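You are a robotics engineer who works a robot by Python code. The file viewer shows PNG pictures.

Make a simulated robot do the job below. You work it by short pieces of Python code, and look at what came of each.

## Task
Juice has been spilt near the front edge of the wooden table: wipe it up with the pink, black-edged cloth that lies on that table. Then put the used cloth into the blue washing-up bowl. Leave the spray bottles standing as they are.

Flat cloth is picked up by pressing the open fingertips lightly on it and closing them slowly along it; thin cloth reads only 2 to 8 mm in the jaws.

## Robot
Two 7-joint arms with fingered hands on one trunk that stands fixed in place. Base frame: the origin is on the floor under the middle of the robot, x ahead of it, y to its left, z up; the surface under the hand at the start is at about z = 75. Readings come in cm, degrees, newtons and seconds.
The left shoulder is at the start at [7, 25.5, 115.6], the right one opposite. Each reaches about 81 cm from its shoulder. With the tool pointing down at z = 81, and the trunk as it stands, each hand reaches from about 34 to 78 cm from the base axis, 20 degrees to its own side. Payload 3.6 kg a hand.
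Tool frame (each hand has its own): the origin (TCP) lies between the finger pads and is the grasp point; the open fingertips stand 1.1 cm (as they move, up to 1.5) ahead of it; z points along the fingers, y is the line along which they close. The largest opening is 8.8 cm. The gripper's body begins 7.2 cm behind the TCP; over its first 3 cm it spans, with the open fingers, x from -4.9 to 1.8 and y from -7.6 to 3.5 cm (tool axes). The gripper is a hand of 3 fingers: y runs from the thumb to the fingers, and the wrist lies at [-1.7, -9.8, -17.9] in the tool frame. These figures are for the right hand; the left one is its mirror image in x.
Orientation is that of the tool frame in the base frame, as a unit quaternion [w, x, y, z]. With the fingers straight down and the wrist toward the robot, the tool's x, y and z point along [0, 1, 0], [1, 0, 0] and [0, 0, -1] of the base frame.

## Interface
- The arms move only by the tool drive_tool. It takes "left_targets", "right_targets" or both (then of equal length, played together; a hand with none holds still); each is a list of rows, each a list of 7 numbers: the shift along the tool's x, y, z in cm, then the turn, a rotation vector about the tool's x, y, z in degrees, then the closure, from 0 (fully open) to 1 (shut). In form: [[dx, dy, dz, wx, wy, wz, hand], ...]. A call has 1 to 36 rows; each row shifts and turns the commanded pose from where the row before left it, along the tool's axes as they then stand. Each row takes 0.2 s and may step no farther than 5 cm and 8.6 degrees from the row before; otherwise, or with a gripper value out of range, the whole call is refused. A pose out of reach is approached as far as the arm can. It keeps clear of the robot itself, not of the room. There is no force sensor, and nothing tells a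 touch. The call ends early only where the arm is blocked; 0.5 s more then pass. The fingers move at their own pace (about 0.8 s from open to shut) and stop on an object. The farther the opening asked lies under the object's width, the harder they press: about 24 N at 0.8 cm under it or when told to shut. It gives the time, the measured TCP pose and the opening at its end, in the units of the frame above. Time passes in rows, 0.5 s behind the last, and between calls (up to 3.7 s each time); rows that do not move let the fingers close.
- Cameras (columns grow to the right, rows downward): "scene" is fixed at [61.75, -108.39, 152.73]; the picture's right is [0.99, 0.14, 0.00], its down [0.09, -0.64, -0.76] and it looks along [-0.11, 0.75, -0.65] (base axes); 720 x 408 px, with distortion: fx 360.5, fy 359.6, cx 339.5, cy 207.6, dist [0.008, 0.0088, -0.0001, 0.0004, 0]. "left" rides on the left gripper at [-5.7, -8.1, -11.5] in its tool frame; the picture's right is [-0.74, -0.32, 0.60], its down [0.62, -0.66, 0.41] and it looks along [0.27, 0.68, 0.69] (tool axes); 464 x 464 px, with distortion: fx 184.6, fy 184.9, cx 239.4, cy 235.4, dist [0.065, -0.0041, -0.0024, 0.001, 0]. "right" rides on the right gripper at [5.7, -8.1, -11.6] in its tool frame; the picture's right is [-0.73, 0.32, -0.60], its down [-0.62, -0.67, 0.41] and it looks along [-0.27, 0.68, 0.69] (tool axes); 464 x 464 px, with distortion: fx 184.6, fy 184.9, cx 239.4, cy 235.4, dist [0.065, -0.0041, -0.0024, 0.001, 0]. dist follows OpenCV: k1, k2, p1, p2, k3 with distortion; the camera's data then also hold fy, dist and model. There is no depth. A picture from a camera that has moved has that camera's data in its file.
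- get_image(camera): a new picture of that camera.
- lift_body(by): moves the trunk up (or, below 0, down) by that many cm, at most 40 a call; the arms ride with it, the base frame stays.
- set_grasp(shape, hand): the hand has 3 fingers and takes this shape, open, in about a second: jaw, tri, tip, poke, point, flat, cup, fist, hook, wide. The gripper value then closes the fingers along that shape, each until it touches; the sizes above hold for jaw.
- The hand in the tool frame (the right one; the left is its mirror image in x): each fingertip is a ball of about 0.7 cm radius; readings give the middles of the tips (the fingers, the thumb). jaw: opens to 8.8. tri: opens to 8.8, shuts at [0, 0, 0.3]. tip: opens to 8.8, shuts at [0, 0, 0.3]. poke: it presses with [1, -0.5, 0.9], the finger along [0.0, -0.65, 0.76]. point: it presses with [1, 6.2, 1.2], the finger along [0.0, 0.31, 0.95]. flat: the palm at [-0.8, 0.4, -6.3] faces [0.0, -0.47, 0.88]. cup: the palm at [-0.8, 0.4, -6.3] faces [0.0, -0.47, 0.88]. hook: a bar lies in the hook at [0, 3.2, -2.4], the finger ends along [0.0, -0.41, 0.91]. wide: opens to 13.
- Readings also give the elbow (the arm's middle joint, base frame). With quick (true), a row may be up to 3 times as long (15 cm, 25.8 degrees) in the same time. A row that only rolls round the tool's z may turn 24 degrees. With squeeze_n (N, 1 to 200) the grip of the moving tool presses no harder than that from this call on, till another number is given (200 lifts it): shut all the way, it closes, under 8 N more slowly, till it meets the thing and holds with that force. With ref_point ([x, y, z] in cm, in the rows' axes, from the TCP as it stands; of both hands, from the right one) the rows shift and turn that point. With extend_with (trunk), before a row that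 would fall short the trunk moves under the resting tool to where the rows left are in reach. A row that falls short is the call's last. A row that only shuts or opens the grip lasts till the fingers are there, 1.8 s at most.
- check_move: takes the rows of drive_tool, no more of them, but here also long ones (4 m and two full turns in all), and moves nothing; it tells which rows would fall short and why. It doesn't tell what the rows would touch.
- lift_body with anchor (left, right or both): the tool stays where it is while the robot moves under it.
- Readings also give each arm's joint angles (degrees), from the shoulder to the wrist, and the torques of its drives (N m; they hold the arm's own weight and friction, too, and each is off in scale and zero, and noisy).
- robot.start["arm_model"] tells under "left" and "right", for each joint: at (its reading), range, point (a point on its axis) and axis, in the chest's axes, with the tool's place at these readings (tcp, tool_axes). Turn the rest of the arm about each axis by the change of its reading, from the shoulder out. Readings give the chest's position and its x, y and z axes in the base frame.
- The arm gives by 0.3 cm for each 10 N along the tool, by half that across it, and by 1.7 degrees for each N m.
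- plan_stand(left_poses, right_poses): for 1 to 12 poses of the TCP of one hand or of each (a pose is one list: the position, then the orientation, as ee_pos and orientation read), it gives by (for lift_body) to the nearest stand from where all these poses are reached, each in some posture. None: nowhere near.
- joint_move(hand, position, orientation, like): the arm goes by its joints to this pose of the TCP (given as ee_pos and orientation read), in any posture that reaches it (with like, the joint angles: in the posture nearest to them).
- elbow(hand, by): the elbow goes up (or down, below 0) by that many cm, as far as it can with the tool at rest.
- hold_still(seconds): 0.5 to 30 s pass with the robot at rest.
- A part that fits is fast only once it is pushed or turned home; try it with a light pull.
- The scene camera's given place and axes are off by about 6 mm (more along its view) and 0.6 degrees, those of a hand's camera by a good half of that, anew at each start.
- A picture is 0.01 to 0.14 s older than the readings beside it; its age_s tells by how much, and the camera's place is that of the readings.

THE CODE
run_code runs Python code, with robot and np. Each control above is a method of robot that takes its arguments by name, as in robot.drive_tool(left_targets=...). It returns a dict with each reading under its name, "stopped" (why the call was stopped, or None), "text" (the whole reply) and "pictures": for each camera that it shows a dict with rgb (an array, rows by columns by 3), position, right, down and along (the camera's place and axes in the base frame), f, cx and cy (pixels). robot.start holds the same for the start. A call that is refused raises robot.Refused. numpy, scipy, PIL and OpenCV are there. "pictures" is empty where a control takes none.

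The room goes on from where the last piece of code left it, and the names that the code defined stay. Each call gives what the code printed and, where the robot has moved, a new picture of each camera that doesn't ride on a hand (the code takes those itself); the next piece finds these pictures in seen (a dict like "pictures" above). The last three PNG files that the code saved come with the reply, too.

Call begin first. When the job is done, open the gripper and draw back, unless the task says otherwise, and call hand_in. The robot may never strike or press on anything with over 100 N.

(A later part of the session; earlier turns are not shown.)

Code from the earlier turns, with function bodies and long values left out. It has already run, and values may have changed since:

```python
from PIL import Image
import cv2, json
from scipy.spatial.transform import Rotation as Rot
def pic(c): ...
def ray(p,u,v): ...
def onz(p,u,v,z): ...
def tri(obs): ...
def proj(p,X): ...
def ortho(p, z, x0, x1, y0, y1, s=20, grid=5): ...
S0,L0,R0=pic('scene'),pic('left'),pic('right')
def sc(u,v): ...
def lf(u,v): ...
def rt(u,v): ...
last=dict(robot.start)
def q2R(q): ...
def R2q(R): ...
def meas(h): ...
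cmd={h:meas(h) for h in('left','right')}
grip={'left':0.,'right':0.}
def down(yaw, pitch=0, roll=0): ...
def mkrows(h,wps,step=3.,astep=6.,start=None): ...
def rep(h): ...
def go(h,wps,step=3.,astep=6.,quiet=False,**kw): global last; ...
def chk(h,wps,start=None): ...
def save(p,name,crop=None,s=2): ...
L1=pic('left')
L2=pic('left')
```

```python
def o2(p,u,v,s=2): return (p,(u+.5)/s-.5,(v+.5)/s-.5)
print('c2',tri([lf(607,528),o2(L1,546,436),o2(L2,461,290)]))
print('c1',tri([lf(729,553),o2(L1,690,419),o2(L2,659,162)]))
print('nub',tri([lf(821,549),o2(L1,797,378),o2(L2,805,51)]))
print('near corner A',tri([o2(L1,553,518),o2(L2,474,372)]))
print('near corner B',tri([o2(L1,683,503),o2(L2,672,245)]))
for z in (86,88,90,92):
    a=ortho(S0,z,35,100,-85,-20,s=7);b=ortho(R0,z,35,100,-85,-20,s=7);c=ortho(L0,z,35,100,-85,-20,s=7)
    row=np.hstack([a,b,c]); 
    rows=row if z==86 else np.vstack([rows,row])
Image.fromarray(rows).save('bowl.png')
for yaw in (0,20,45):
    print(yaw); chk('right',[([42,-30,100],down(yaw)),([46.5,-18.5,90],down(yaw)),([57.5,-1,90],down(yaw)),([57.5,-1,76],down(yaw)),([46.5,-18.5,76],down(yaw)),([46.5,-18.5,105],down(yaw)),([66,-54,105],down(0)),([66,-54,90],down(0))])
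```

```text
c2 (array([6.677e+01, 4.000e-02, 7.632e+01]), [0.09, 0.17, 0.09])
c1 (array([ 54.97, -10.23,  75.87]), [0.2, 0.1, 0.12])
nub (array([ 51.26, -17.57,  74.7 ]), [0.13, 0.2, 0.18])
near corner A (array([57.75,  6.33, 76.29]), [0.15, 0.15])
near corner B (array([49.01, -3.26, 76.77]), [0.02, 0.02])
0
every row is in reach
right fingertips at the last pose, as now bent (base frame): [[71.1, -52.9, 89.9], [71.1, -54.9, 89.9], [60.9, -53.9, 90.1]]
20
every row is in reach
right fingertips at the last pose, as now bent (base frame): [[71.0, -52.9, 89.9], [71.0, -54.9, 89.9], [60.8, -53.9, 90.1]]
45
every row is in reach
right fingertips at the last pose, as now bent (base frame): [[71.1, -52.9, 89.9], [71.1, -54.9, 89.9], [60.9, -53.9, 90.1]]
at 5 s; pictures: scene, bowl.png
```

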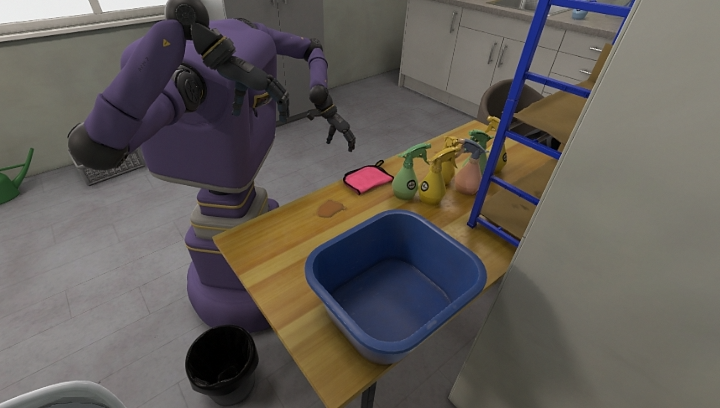

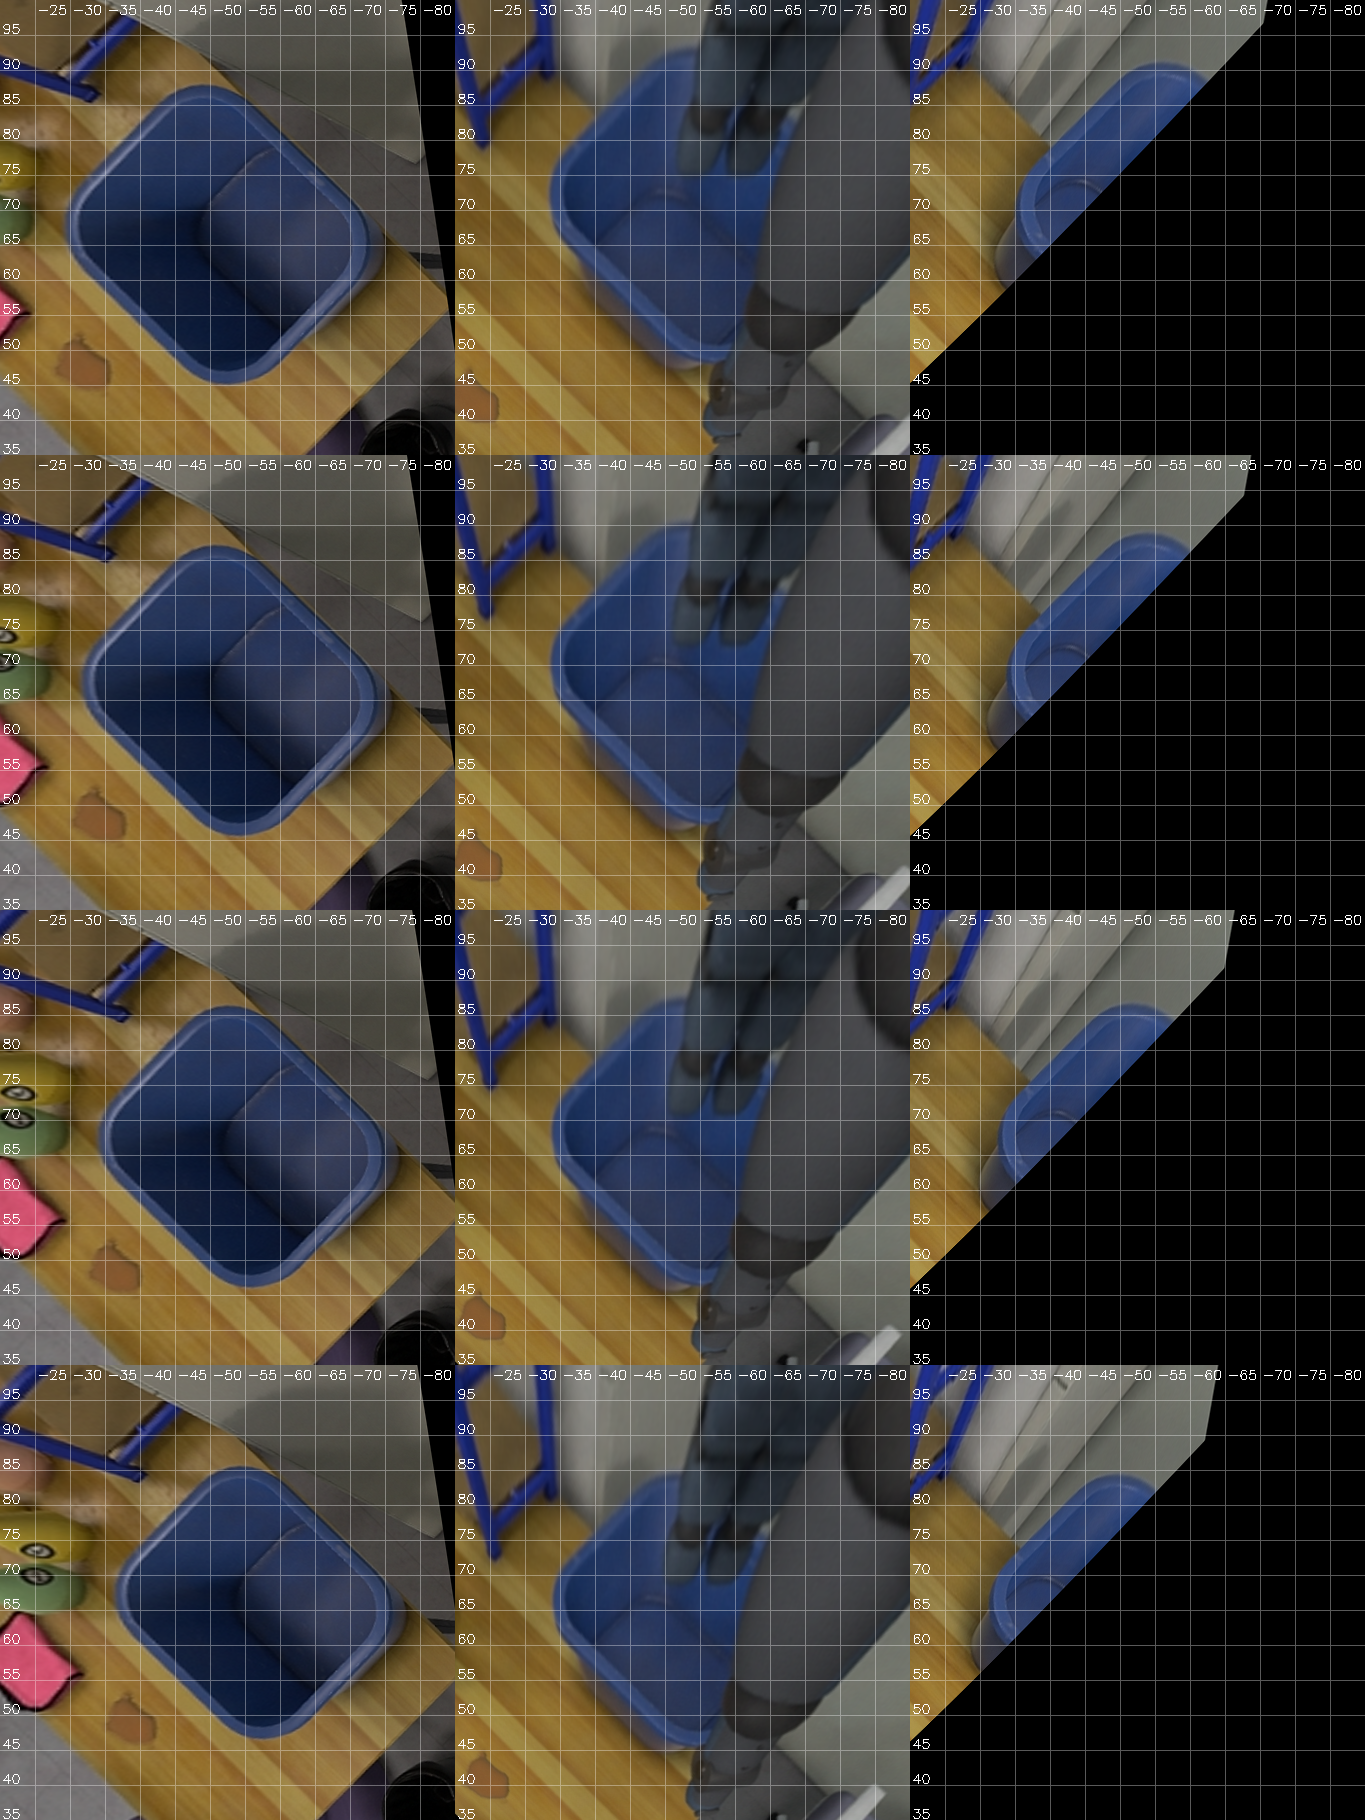

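```python
chk('left',[([42,16,84],down(-42))])
go('left',[([42,16,84],down(-42))])
go('right',[([42,-30,100],down(45)),([46.5,-18.5,90],down(45))])
print(last['text'])
L3=pic('left');save(L3,'left.png');R1=pic('right');save(R1,'right.png')
Image.fromarray(ortho(R1,74.8,30,75,-35,15,s=20)).save('o_right.png')
```

```text
every row is in reach
left fingertips at the last pose, as now bent (base frame): [[45.1, 11.9, 83.7], [46.4, 13.4, 83.7], [38.2, 19.4, 83.9]]
left t 6.9 pos [42.03 16.04 84.14] err [0.03 0.04 0.14] aerr [-0.1 -0.2 -0.1] w 8.74 stop None
right t 11.1 pos [ 46.48 -18.49  90.23] err [-0.02  0.01  0.23] aerr [ 0.3  0.  -0.2] w 8.79 stop None
t: 11.1
left_ee_pos: [42.02, 16.07, 84.13]
left_orientation: [0.0, 0.914, 0.407, 0.001]
left_gripper_width: 8.74
left_shape: jaw
left_fingertips: [[-1.02, 5.1, 0.27], [0.96, 5.16, 0.33], [-0.01, -5.12, 0.11]]
left_joint angles: [83.5, 56.7, -103.1, 128.3, 40.8, -46.7, 46.8]
left_joint torques: [7.87, 0.05, 5.84, 1.78, -0.26, 0.34, -0.08]
left_elbow: [25.57, 49.85, 110.52]
right_ee_pos: [46.48, -18.49, 90.23]
right_orientation: [-0.001, 0.384, 0.923, 0.002]
right_gripper_width: 8.79
right_shape: jaw
right_fingertips: [[1.02, 5.06, 0.25], [-1.0, 5.02, 0.31], [0.02, -5.12, 0.09]]
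right_joint angles: [-53.6, 133.0, 38.5, 122.2, 59.5, -23.3, 47.4]
right_joint torques: [15.61, 2.56, 3.46, -0.74, -0.07, 0.36, 0.04]
right_elbow: [27.92, -47.33, 124.52]
right joints allow a turn about the tool's z of: [70.0, -10.0]
trunk travel left (down, up): [-30.0, 45.7]
chest position: [5.32, -0.03, 115.7]
chest axes: [[0.9912, 0.0001, -0.1327], [-0.0001, 1.0, 0.0], [0.1327, 0.0, 0.9912]]
at 11 s; pictures: scene, left.png, right.png, o_right.png
```

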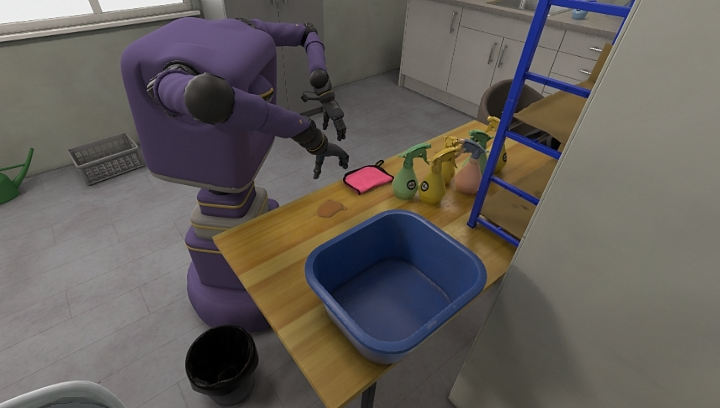

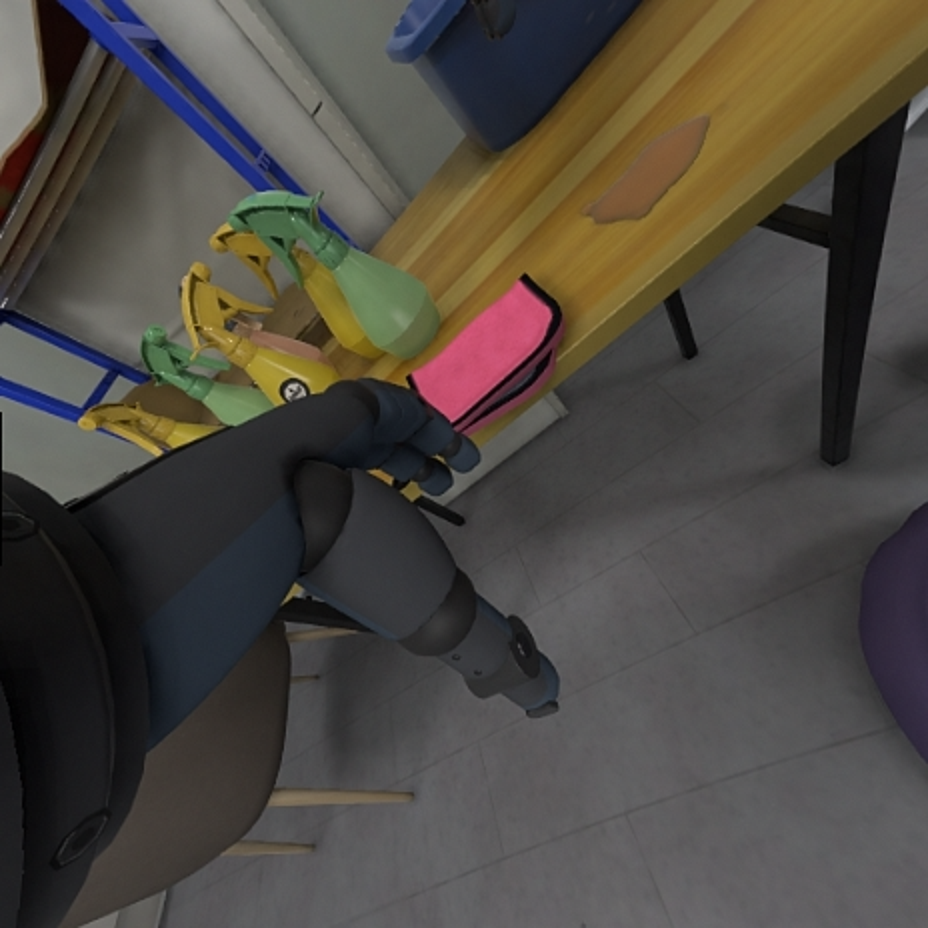

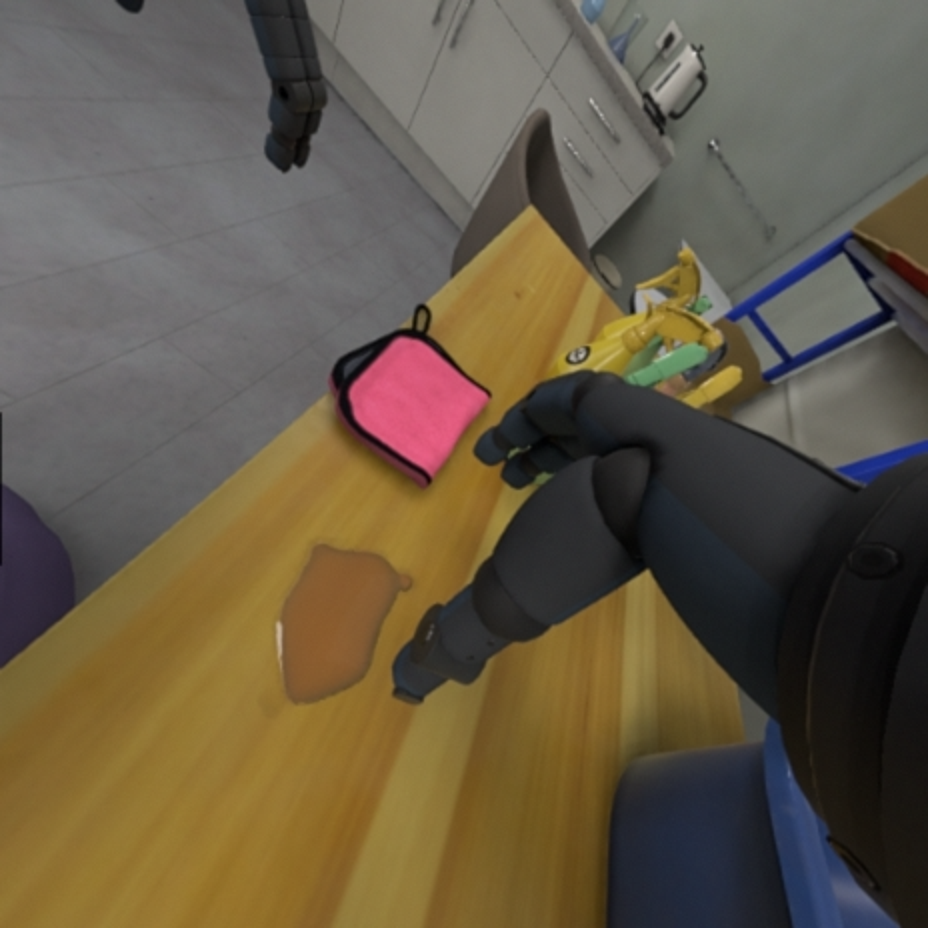

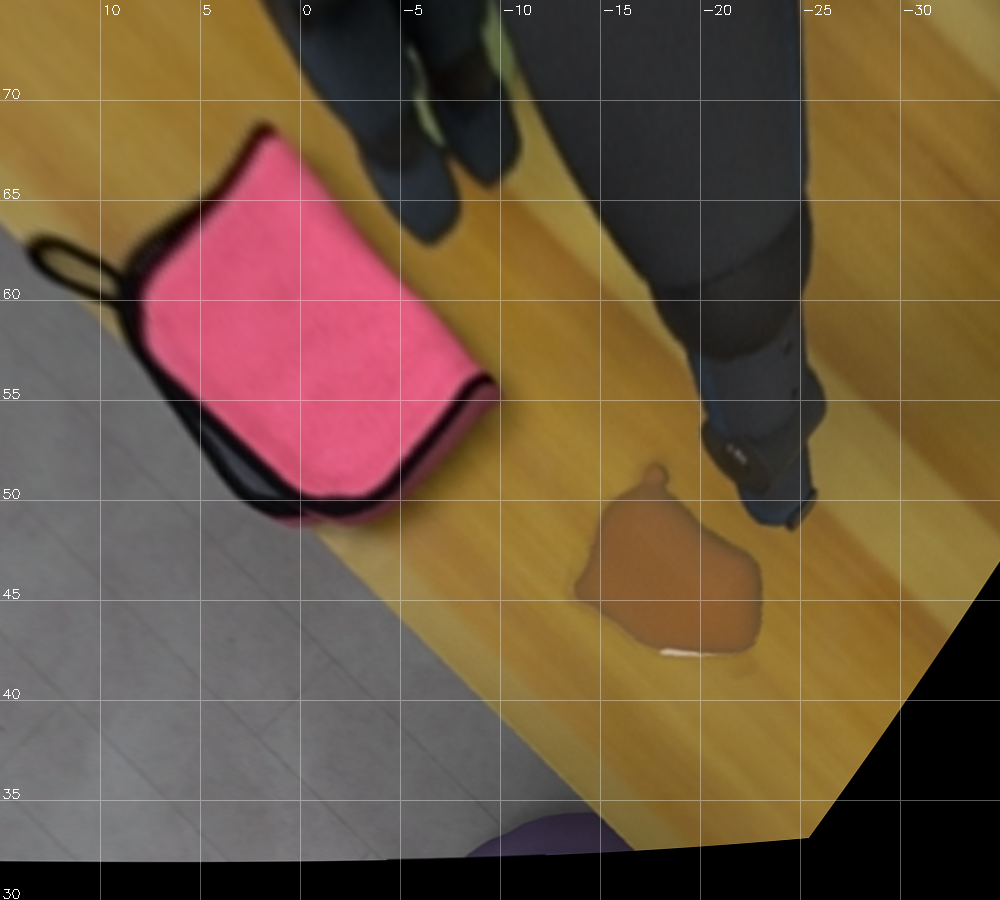

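```python
C=np.array([57.3,-1.7])
chk('right',[([*C,86],down(45)),([*C,76],down(45)),([*C,88],down(45)),([54,-11,84],down(45)),([54,-11,76],down(45)),([38,-27,76],down(45)),([43,-31,76],down(45)),([50,-25,76],down(45)),([42,-16,76],down(45))])
go('right',[([*C,86],down(45)),([*C,80],down(45))],step=2)
print(last['right_joint angles'],last['right_joint torques'])
L4=pic('left');save(L4,'left.png',(120,20,380,280),4);R2=pic('right');save(R2,'right.png')
Image.fromarray(ortho(R2,76.4,42,72,-17,13,s=25)).save('o_right.png')
```

```text
right hand would fall short: row 1, 2, 3, 4, 5, 6, 8, 9 (row 1: joint 1, 2 at its end (1 is at the shoulder); short by 11.0 cm and 0.0 degrees; another posture of the arm reaches the last pose; with extend_with the robot looks for a place from which the rows are in reach)
right fingertips at the last pose, as now bent (base frame): [[44.9, -11.6, 75.8], [46.3, -13.0, 75.8], [38.4, -19.5, 76.0]]
right t 12.8 pos [ 51.32 -10.88  88.44] err [-5.98 -9.18  8.44] aerr [ 0.2  0.2 -0. ] w 8.79 stop None
[-65.4, 146.3, 50.9, 108.9, 62.4, -26.9, 49.3] [17.38, 0.44, 3.39, -1.39, -0.26, 0.56, 0.03]
at 13 s; pictures: scene, left.png, right.png, o_right.png
```

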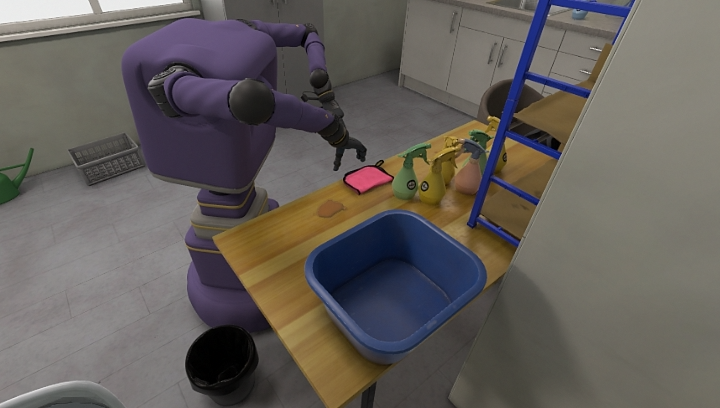

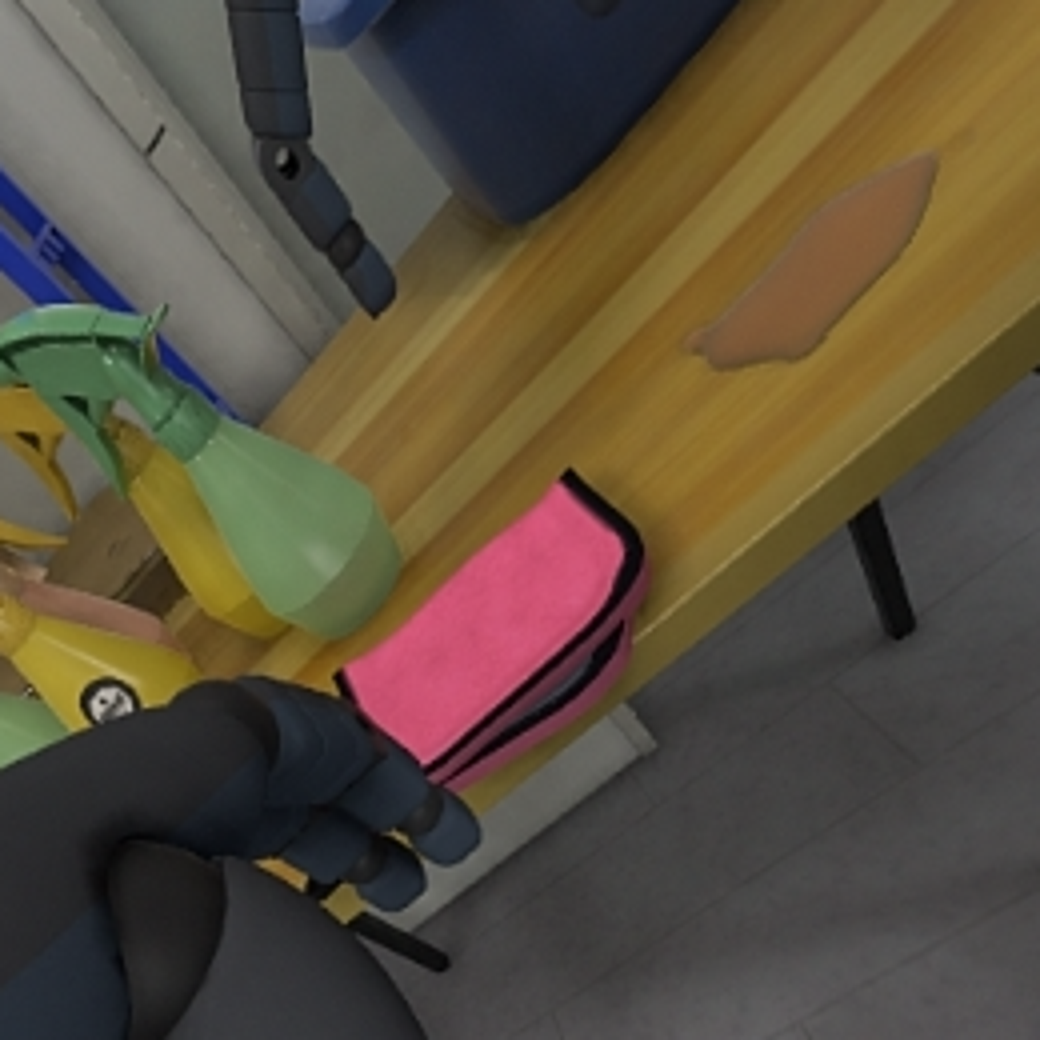

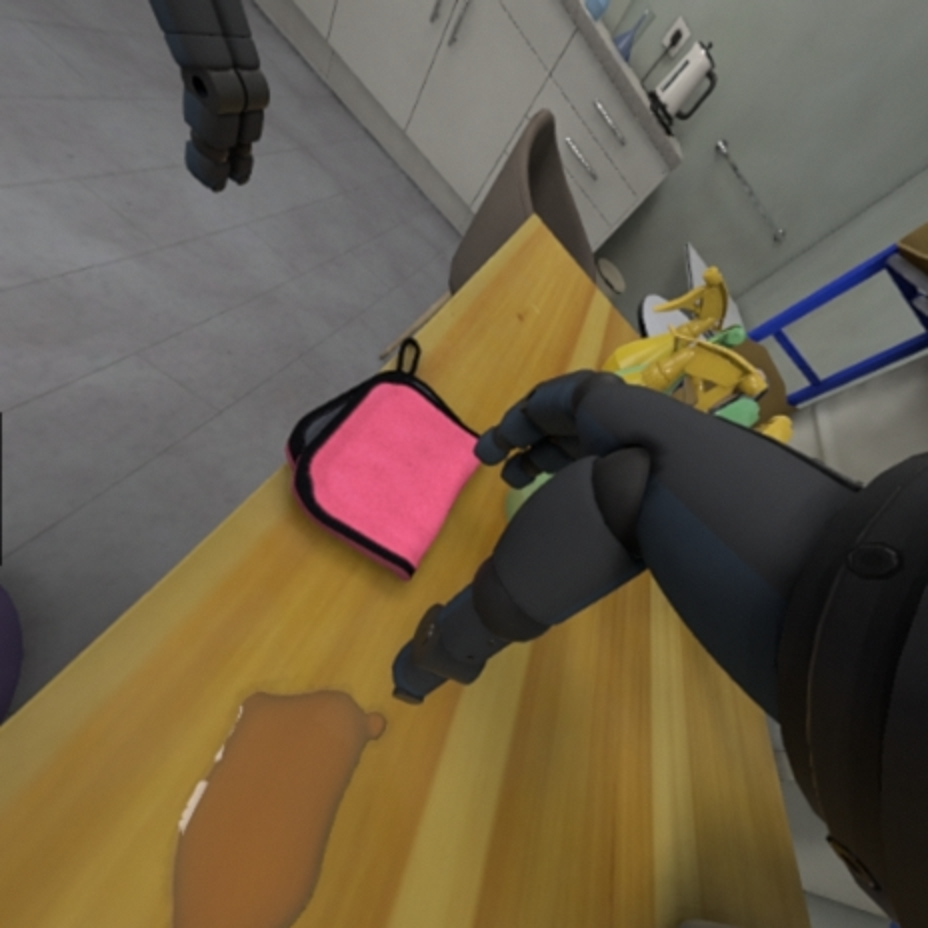

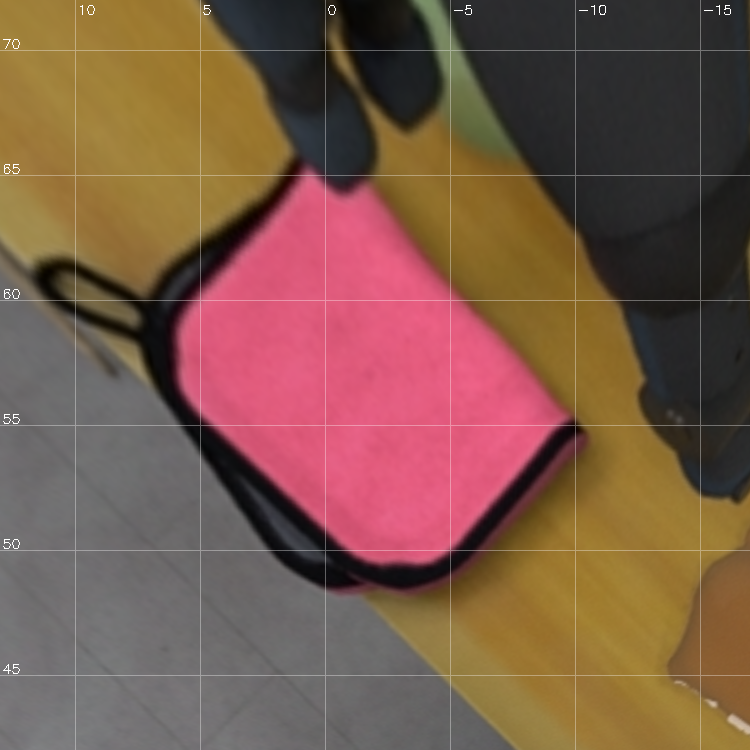

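```python
AM=robot.start['arm_model']
def fk(h,q,allp=False):
    m=AM[h];T=np.eye(4);pts=[]
    for i in range(7):
        a=np.array(m['axis'][i]);p=np.array(m['point'][i]);R=Rot.from_rotvec(a/np.linalg.norm(a)*np.radians(q[i]-m['at'][i])).as_matrix()
        pts.append(T[:3,:3]@p+T[:3,3])
        M=np.eye(4);M[:3,:3]=R;M[:3,3]=p-R@p;T=T@M
    Cx=np.array(last['chest axes']).T;cp=np.array(last['chest position'])
    P=cp+Cx@(T[:3,:3]@np.array(m['tcp'])+T[:3,3]);R=Cx@T[:3,:3]@np.array(m['tool_axes']).T
    if allp: return P,Rot.from_matrix(R),[cp+Cx@x for x in pts]
    return P,Rot.from_matrix(R)
print(fk('right',last['right_joint angles'])[0],last['right_ee_pos'])
def go(h,wps,step=3.,astep=6.,quiet=False,**kw):
    global last
    rows,poses=mkrows(h,wps,step,astep)
    for i in range(0,len(rows),36):
        r=robot.drive_tool(**{h+'_targets':rows[i:i+36]},**kw); last=r
        p,R,g=poses[min(i+36,len(rows))-1]; cmd[h]=(p,R); grip[h]=g
        if r['stopped'] or np.linalg.norm(meas(h)[0]-p)>2.5:
            print('STOPPED/SHORT',r['text']); cmd[h]=meas(h); return False
    if not quiet: rep(h)
    return True
cmd['right']=meas('right')
go('right',[([46,-20,98],down(45)),([38,-38,112],down(20)),([36,-45,115],down(10))])
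print(last['right_joint angles'],last['right_elbow'])
from scipy.optimize import least_squares
def ik(h,P,R,q0,w=0.01):
    lo,hi=np.array(AM[h]['range']).T
    def f(q):
        p,r=fk(h,q);return np.r_[p-P,np.degrees((r*R.inv()).as_rotvec())*.5,w*(q-q0)]
    s=least_squares(f,np.clip(q0,lo+1,hi-1),bounds=(lo,hi));return s.x.round(1),np.linalg.norm(s.fun[:6]).round(2)
q0=np.array(last['right_joint angles'])
for P,yaw in (([36,-45,115],10),([42,-35,110],30),([45,-25,105],45)):
    q1,e=ik('right',np.array(P),down(yaw),np.array([95,55,-90,120,60,-70,50.]))
    print(P,q1,e)
    for s in np.linspace(0,1,6):
        p,r,pts=fk('right',q0+(q1-q0)*s,True);print('  ',p.round(0),pts[3].round(0),pts[6].round(0))
```

```text
[ 51.09288768 -10.70926331  88.67946921] [51.32, -10.88, 88.44]
right t 17.0 pos [ 35.76 -45.03 115.12] err [-0.24 -0.03  0.12] aerr [-0.2 -0.3  0.1] w 8.79 stop None
[-0.8, 78.9, 55.6, 121.5, 94.0, -100.1, 15.4] [7.87, -56.49, 111.77]
[36, -45, 115] [116.1  98.8 -70.2 120.8  99.  -88.1  14.4] 0.02
   [ 35. -45. 115.] [  8. -56. 112.] [ 29. -48. 129.]
   [ 37. -42. 116.] [ 10. -57. 114.] [ 31. -45. 130.]
   [ 38. -42. 117.] [ 10. -57. 116.] [ 32. -44. 131.]
   [ 37. -42. 117.] [  9. -57. 118.] [ 32. -44. 131.]
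   [ 37. -44. 117.] [  7. -57. 118.] [ 31. -46. 130.]
   [ 36. -45. 115.] [  5. -57. 116.] [ 30. -48. 129.]
[42, -35, 110] [107.5  85.6 -75.7 122.7  98.4 -73.4   9.6] 0.02
   [ 35. -45. 115.] [  8. -56. 112.] [ 29. -48. 129.]
   [ 38. -41. 114.] [ 10. -56. 113.] [ 32. -45. 128.]
   [ 40. -39. 114.] [ 12. -56. 114.] [ 34. -43. 127.]
   [ 41. -36. 113.] [ 13. -56. 115.] [ 36. -41. 126.]
   [ 42. -35. 111.] [ 13. -56. 117.] [ 37. -40. 125.]
   [ 42. -35. 110.] [ 12. -56. 117.] [ 37. -40. 124.]
[45, -25, 105] [ 99.3  70.4 -77.9 122.6  92.8 -64.7   8.8] 0.03
   [ 35. -45. 115.] [  8. -56. 112.] [ 29. -48. 129.]
   [ 39. -41. 113.] [ 11. -56. 111.] [ 33. -45. 126.]
   [ 42. -36. 111.] [ 13. -56. 111.] [ 36. -42. 124.]
   [ 44. -31. 109.] [ 16. -55. 112.] [ 39. -37. 122.]
   [ 45. -27. 107.] [ 19. -54. 114.] [ 41. -33. 120.]
   [ 45. -25. 105.] [ 20. -54. 117.] [ 42. -31. 119.]
at 17 s; pictures: scene
```

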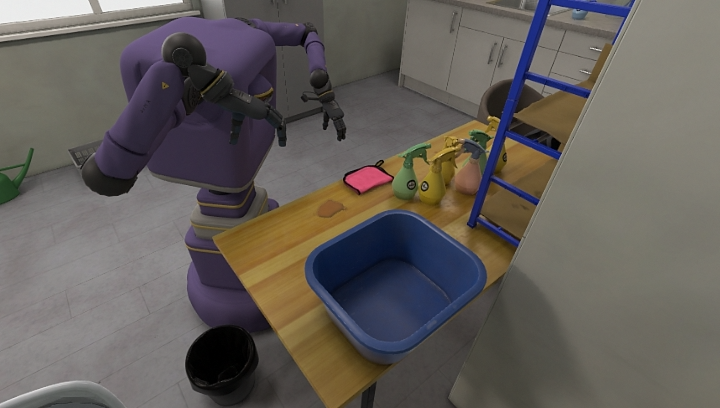

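```python
last=robot.joint_move(hand='right',position=[45,-25,105],orientation=R2q(down(45)),like=[99.3,70.4,-77.9,122.6,92.8,-64.7,8.8])
cmd['right']=(np.array([45,-25,105.]),down(45));rep('right');print(last['right_joint angles'],last['right_elbow'])
chk('right',[([50,-12,92],down(45)),([*C,86],down(45)),([*C,76],down(45)),([*C,88],down(45)),([54,-11,84],down(45)),([54,-11,76],down(45)),([38,-27,76],down(45)),([43,-31,76],down(45)),([50,-25,76],down(45)),([42,-16,76],down(45)),([46,-20,108],down(45)),([66,-54,108],down(0)),([66,-54,88],down(0))])
```

```text
right t 21.9 pos [ 45.12 -25.01 105.01] err [ 0.12 -0.01  0.01] aerr [ 0.2 -0.1 -0.3] w 8.79 stop None
[94.5, 70.4, -72.1, 123.5, 91.7, -66.4, 9.6] [20.15, -53.74, 116.12]
every row is in reach
right fingertips at the last pose, as now bent (base frame): [[71.1, -53.0, 87.7], [71.1, -55.0, 87.7], [60.9, -54.0, 87.9]]
at 22 s; pictures: scene
```

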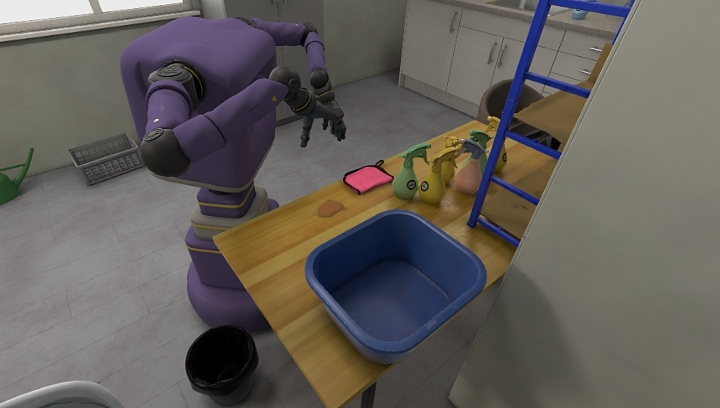

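```python
C=np.array([57.0,-1.8])
go('right',[([50,-12,92],down(45)),([*C,86],down(45))],step=2.5)
go('right',[([*C,80],down(45))],step=1.5)
print(last['right_joint angles'],last['right_joint torques'],last['right_elbow'])
L4=pic('left');save(L4,'left.png',(120,20,380,280),4);R2=pic('right');save(R2,'right.png')
Image.fromarray(ortho(R2,76.4,42,72,-17,13,s=25)).save('o_right.png')
```

```text
right t 25.2 pos [56.86 -1.75 86.03] err [-0.14  0.05  0.03] aerr [ 0.1 -0.  -0.3] w 8.79 stop None
right t 27.1 pos [56.91 -1.64 80.01] err [-0.09  0.16  0.01] aerr [ 0.2 -0.1 -0.3] w 8.79 stop None
[75.5, 20.1, -89.4, 80.3, 55.9, -44.7, 24.3] [20.11, 0.01, 4.07, 1.31, -0.16, 0.51, 0.06] [35.03, -33.58, 104.24]
at 27 s; pictures: scene, left.png, right.png, o_right.png
```

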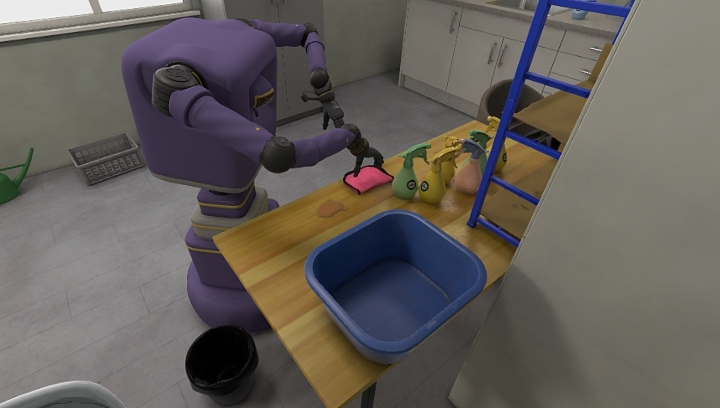

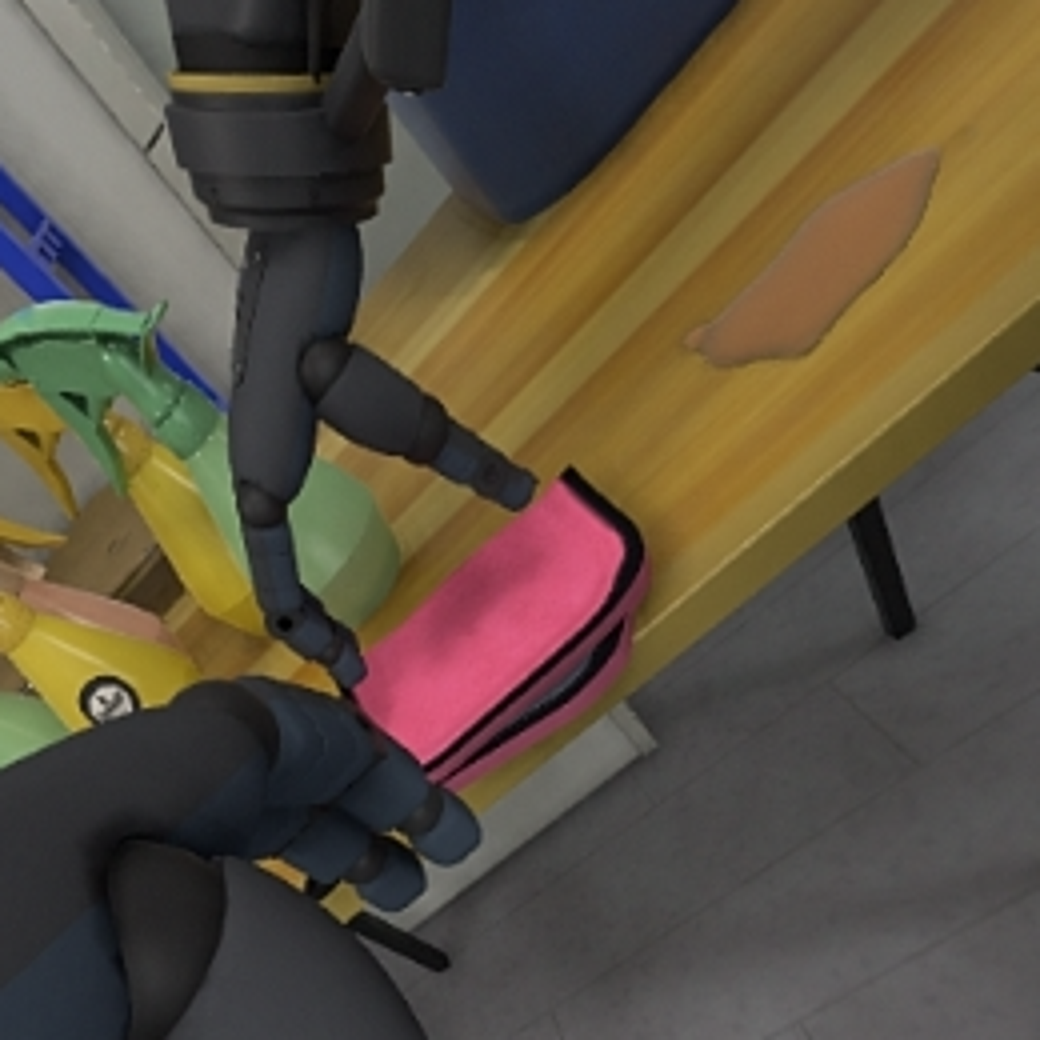

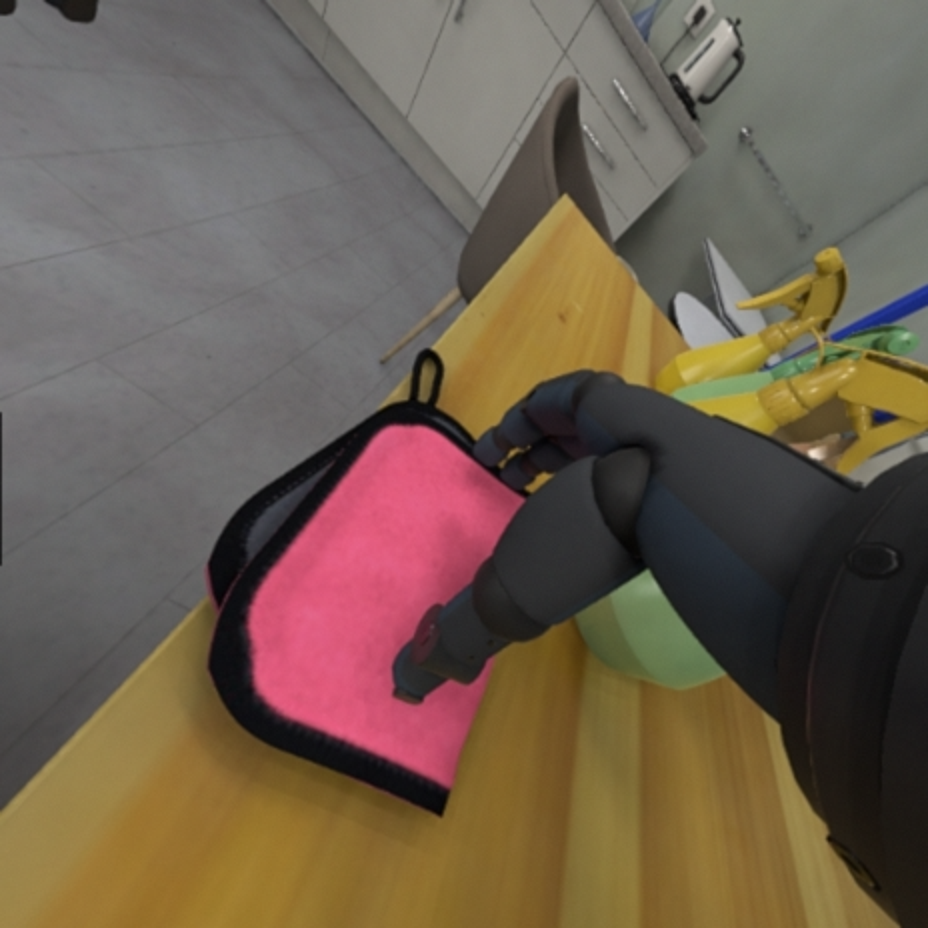

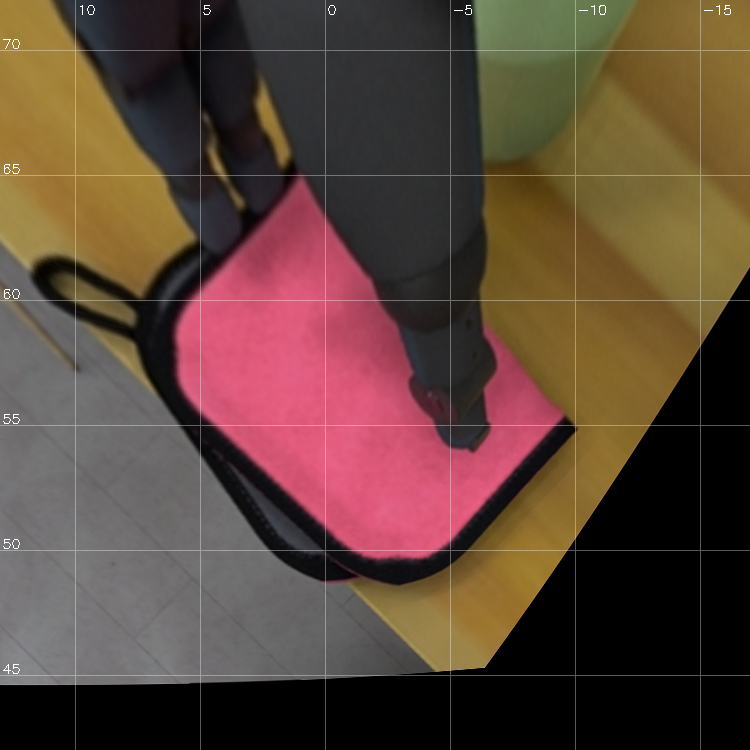

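```python
def st(h='right'):
    p,R=meas(h);print('cmdz %.2f'%cmd[h][0][2],p,'dz %.2f'%(p[2]-cmd[h][0][2]),np.degrees((cmd[h][1].inv()*R).as_rotvec()).round(1),last[h+'_joint torques'],last[h+'_gripper_width'],last[h+'_fingertips'])
for z in (78.5,77.7,77.3,76.9,76.6):
    go('right',[([*C,z],down(45),0,2)],quiet=True);st()
    if meas('right')[0][2]-z>0.3: break
save(pic('left'),'left.png',(170,100,310,240),7);save(pic('right'),'right.png')
```

```text
cmdz 78.50 [56.94 -1.69 78.55] dz 0.05 [-0.1  0.   0.3] [19.46, -0.52, 3.63, 1.2, -0.1, 0.62, -0.03] 8.79 [[1.02, 5.06, 0.25], [-1.0, 5.02, 0.31], [0.02, -5.12, 0.09]]
cmdz 77.70 [56.96 -1.77 77.82] dz 0.12 [-0.1  0.   0.3] [19.7, -0.39, 3.97, 1.6, -0.22, 0.63, 0.04] 8.79 [[1.02, 5.06, 0.25], [-1.0, 5.02, 0.31], [0.02, -5.12, 0.09]]
cmdz 77.30 [56.9  -1.88 77.24] dz -0.06 [-0.1  0.   0.3] [20.15, -0.23, 3.82, 0.99, -0.02, 0.59, -0.01] 8.79 [[1.02, 5.06, 0.25], [-1.0, 5.02, 0.31], [0.02, -5.12, 0.09]]
cmdz 76.90 [57.   -1.81 76.98] dz 0.08 [-0.2  0.1  0.3] [18.89, -0.84, 3.41, 0.97, 0.0, 0.7, -0.06] 8.79 [[1.02, 5.06, 0.25], [-1.0, 5.02, 0.31], [0.02, -5.12, 0.09]]
cmdz 76.60 [56.95 -1.73 76.73] dz 0.13 [-0.2  0.1  0.3] [18.59, -0.2, 3.41, 1.4, -0.09, 0.47, 0.1] 8.79 [[1.02, 5.06, 0.25], [-1.0, 5.02, 0.31], [0.02, -5.12, 0.09]]
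at 32 s; pictures: scene, left.png, right.png
```

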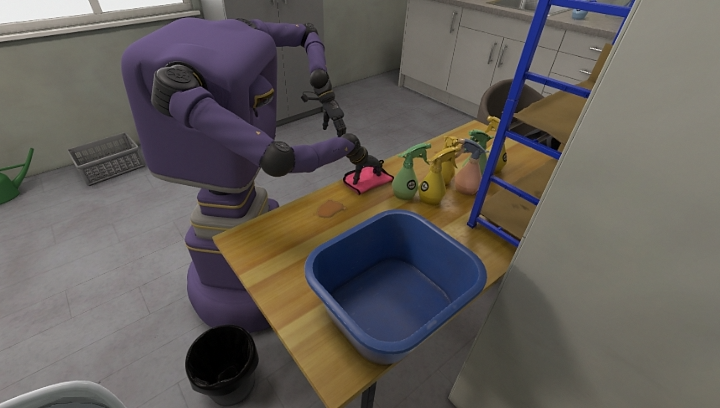

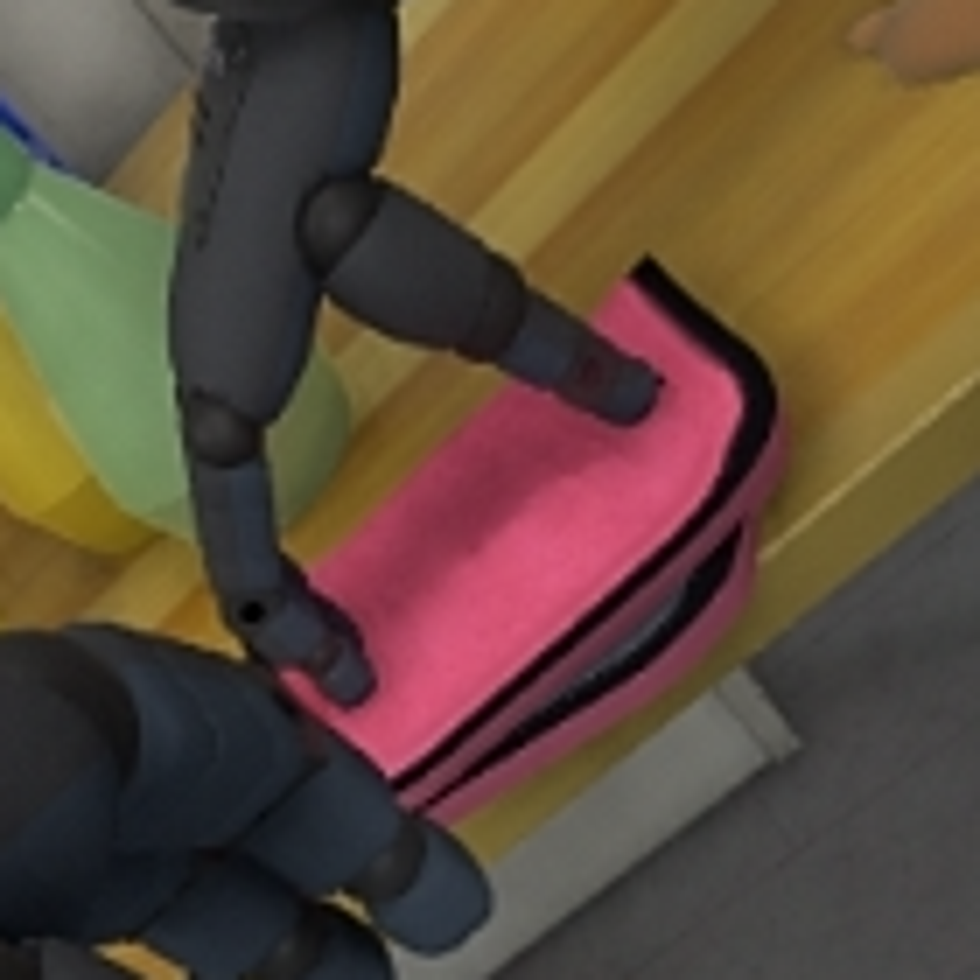

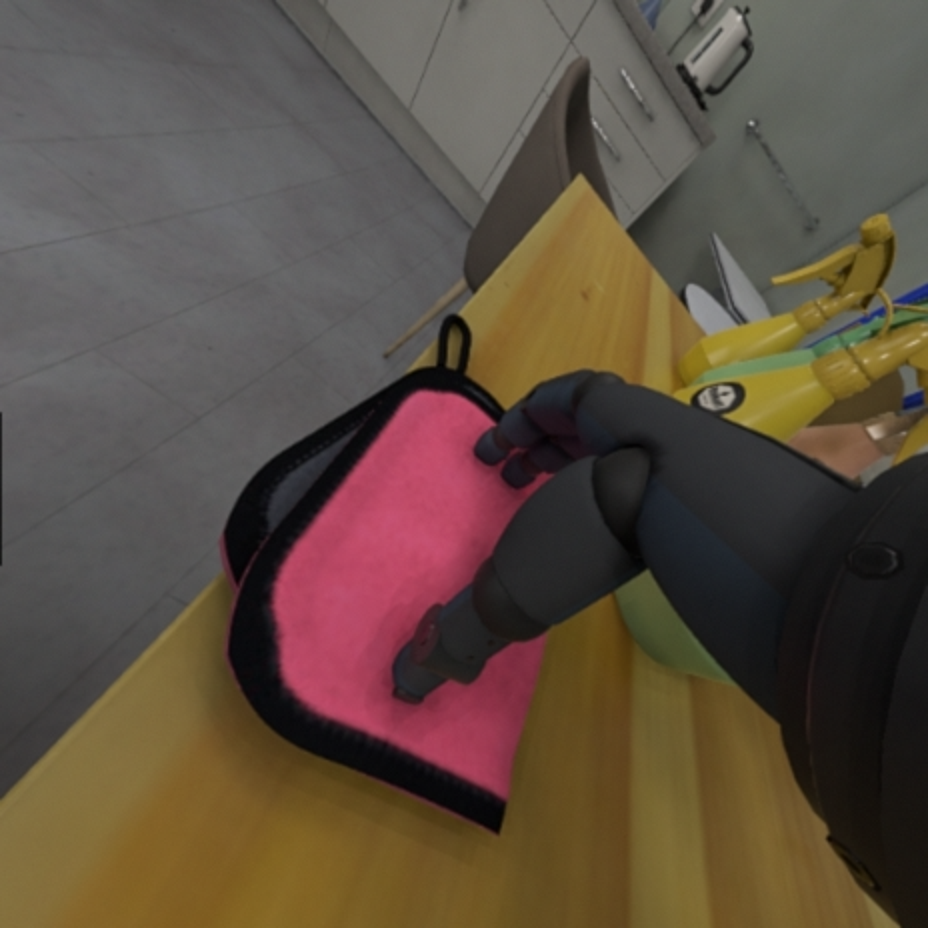

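```python
for z in (76.3,76.05,75.8):
    go('right',[([*C,z],down(45),0,2)],quiet=True);st()
    if meas('right')[0][2]-z>0.3 or last['right_joint torques'][0]<15.5: break
save(pic('left'),'left.png',(170,100,310,240),7);save(pic('right'),'right.png')
```

```text
cmdz 76.30 [57.02 -1.77 76.62] dz 0.32 [-0.3  0.1  0.3] [17.44, -1.02, 2.98, 0.73, 0.03, 0.44, -0.08] 8.78 [[1.02, 5.06, 0.25], [-1.0, 5.02, 0.31], [0.09, -5.24, 0.05]]
at 37 s; pictures: scene, left.png, right.png
```

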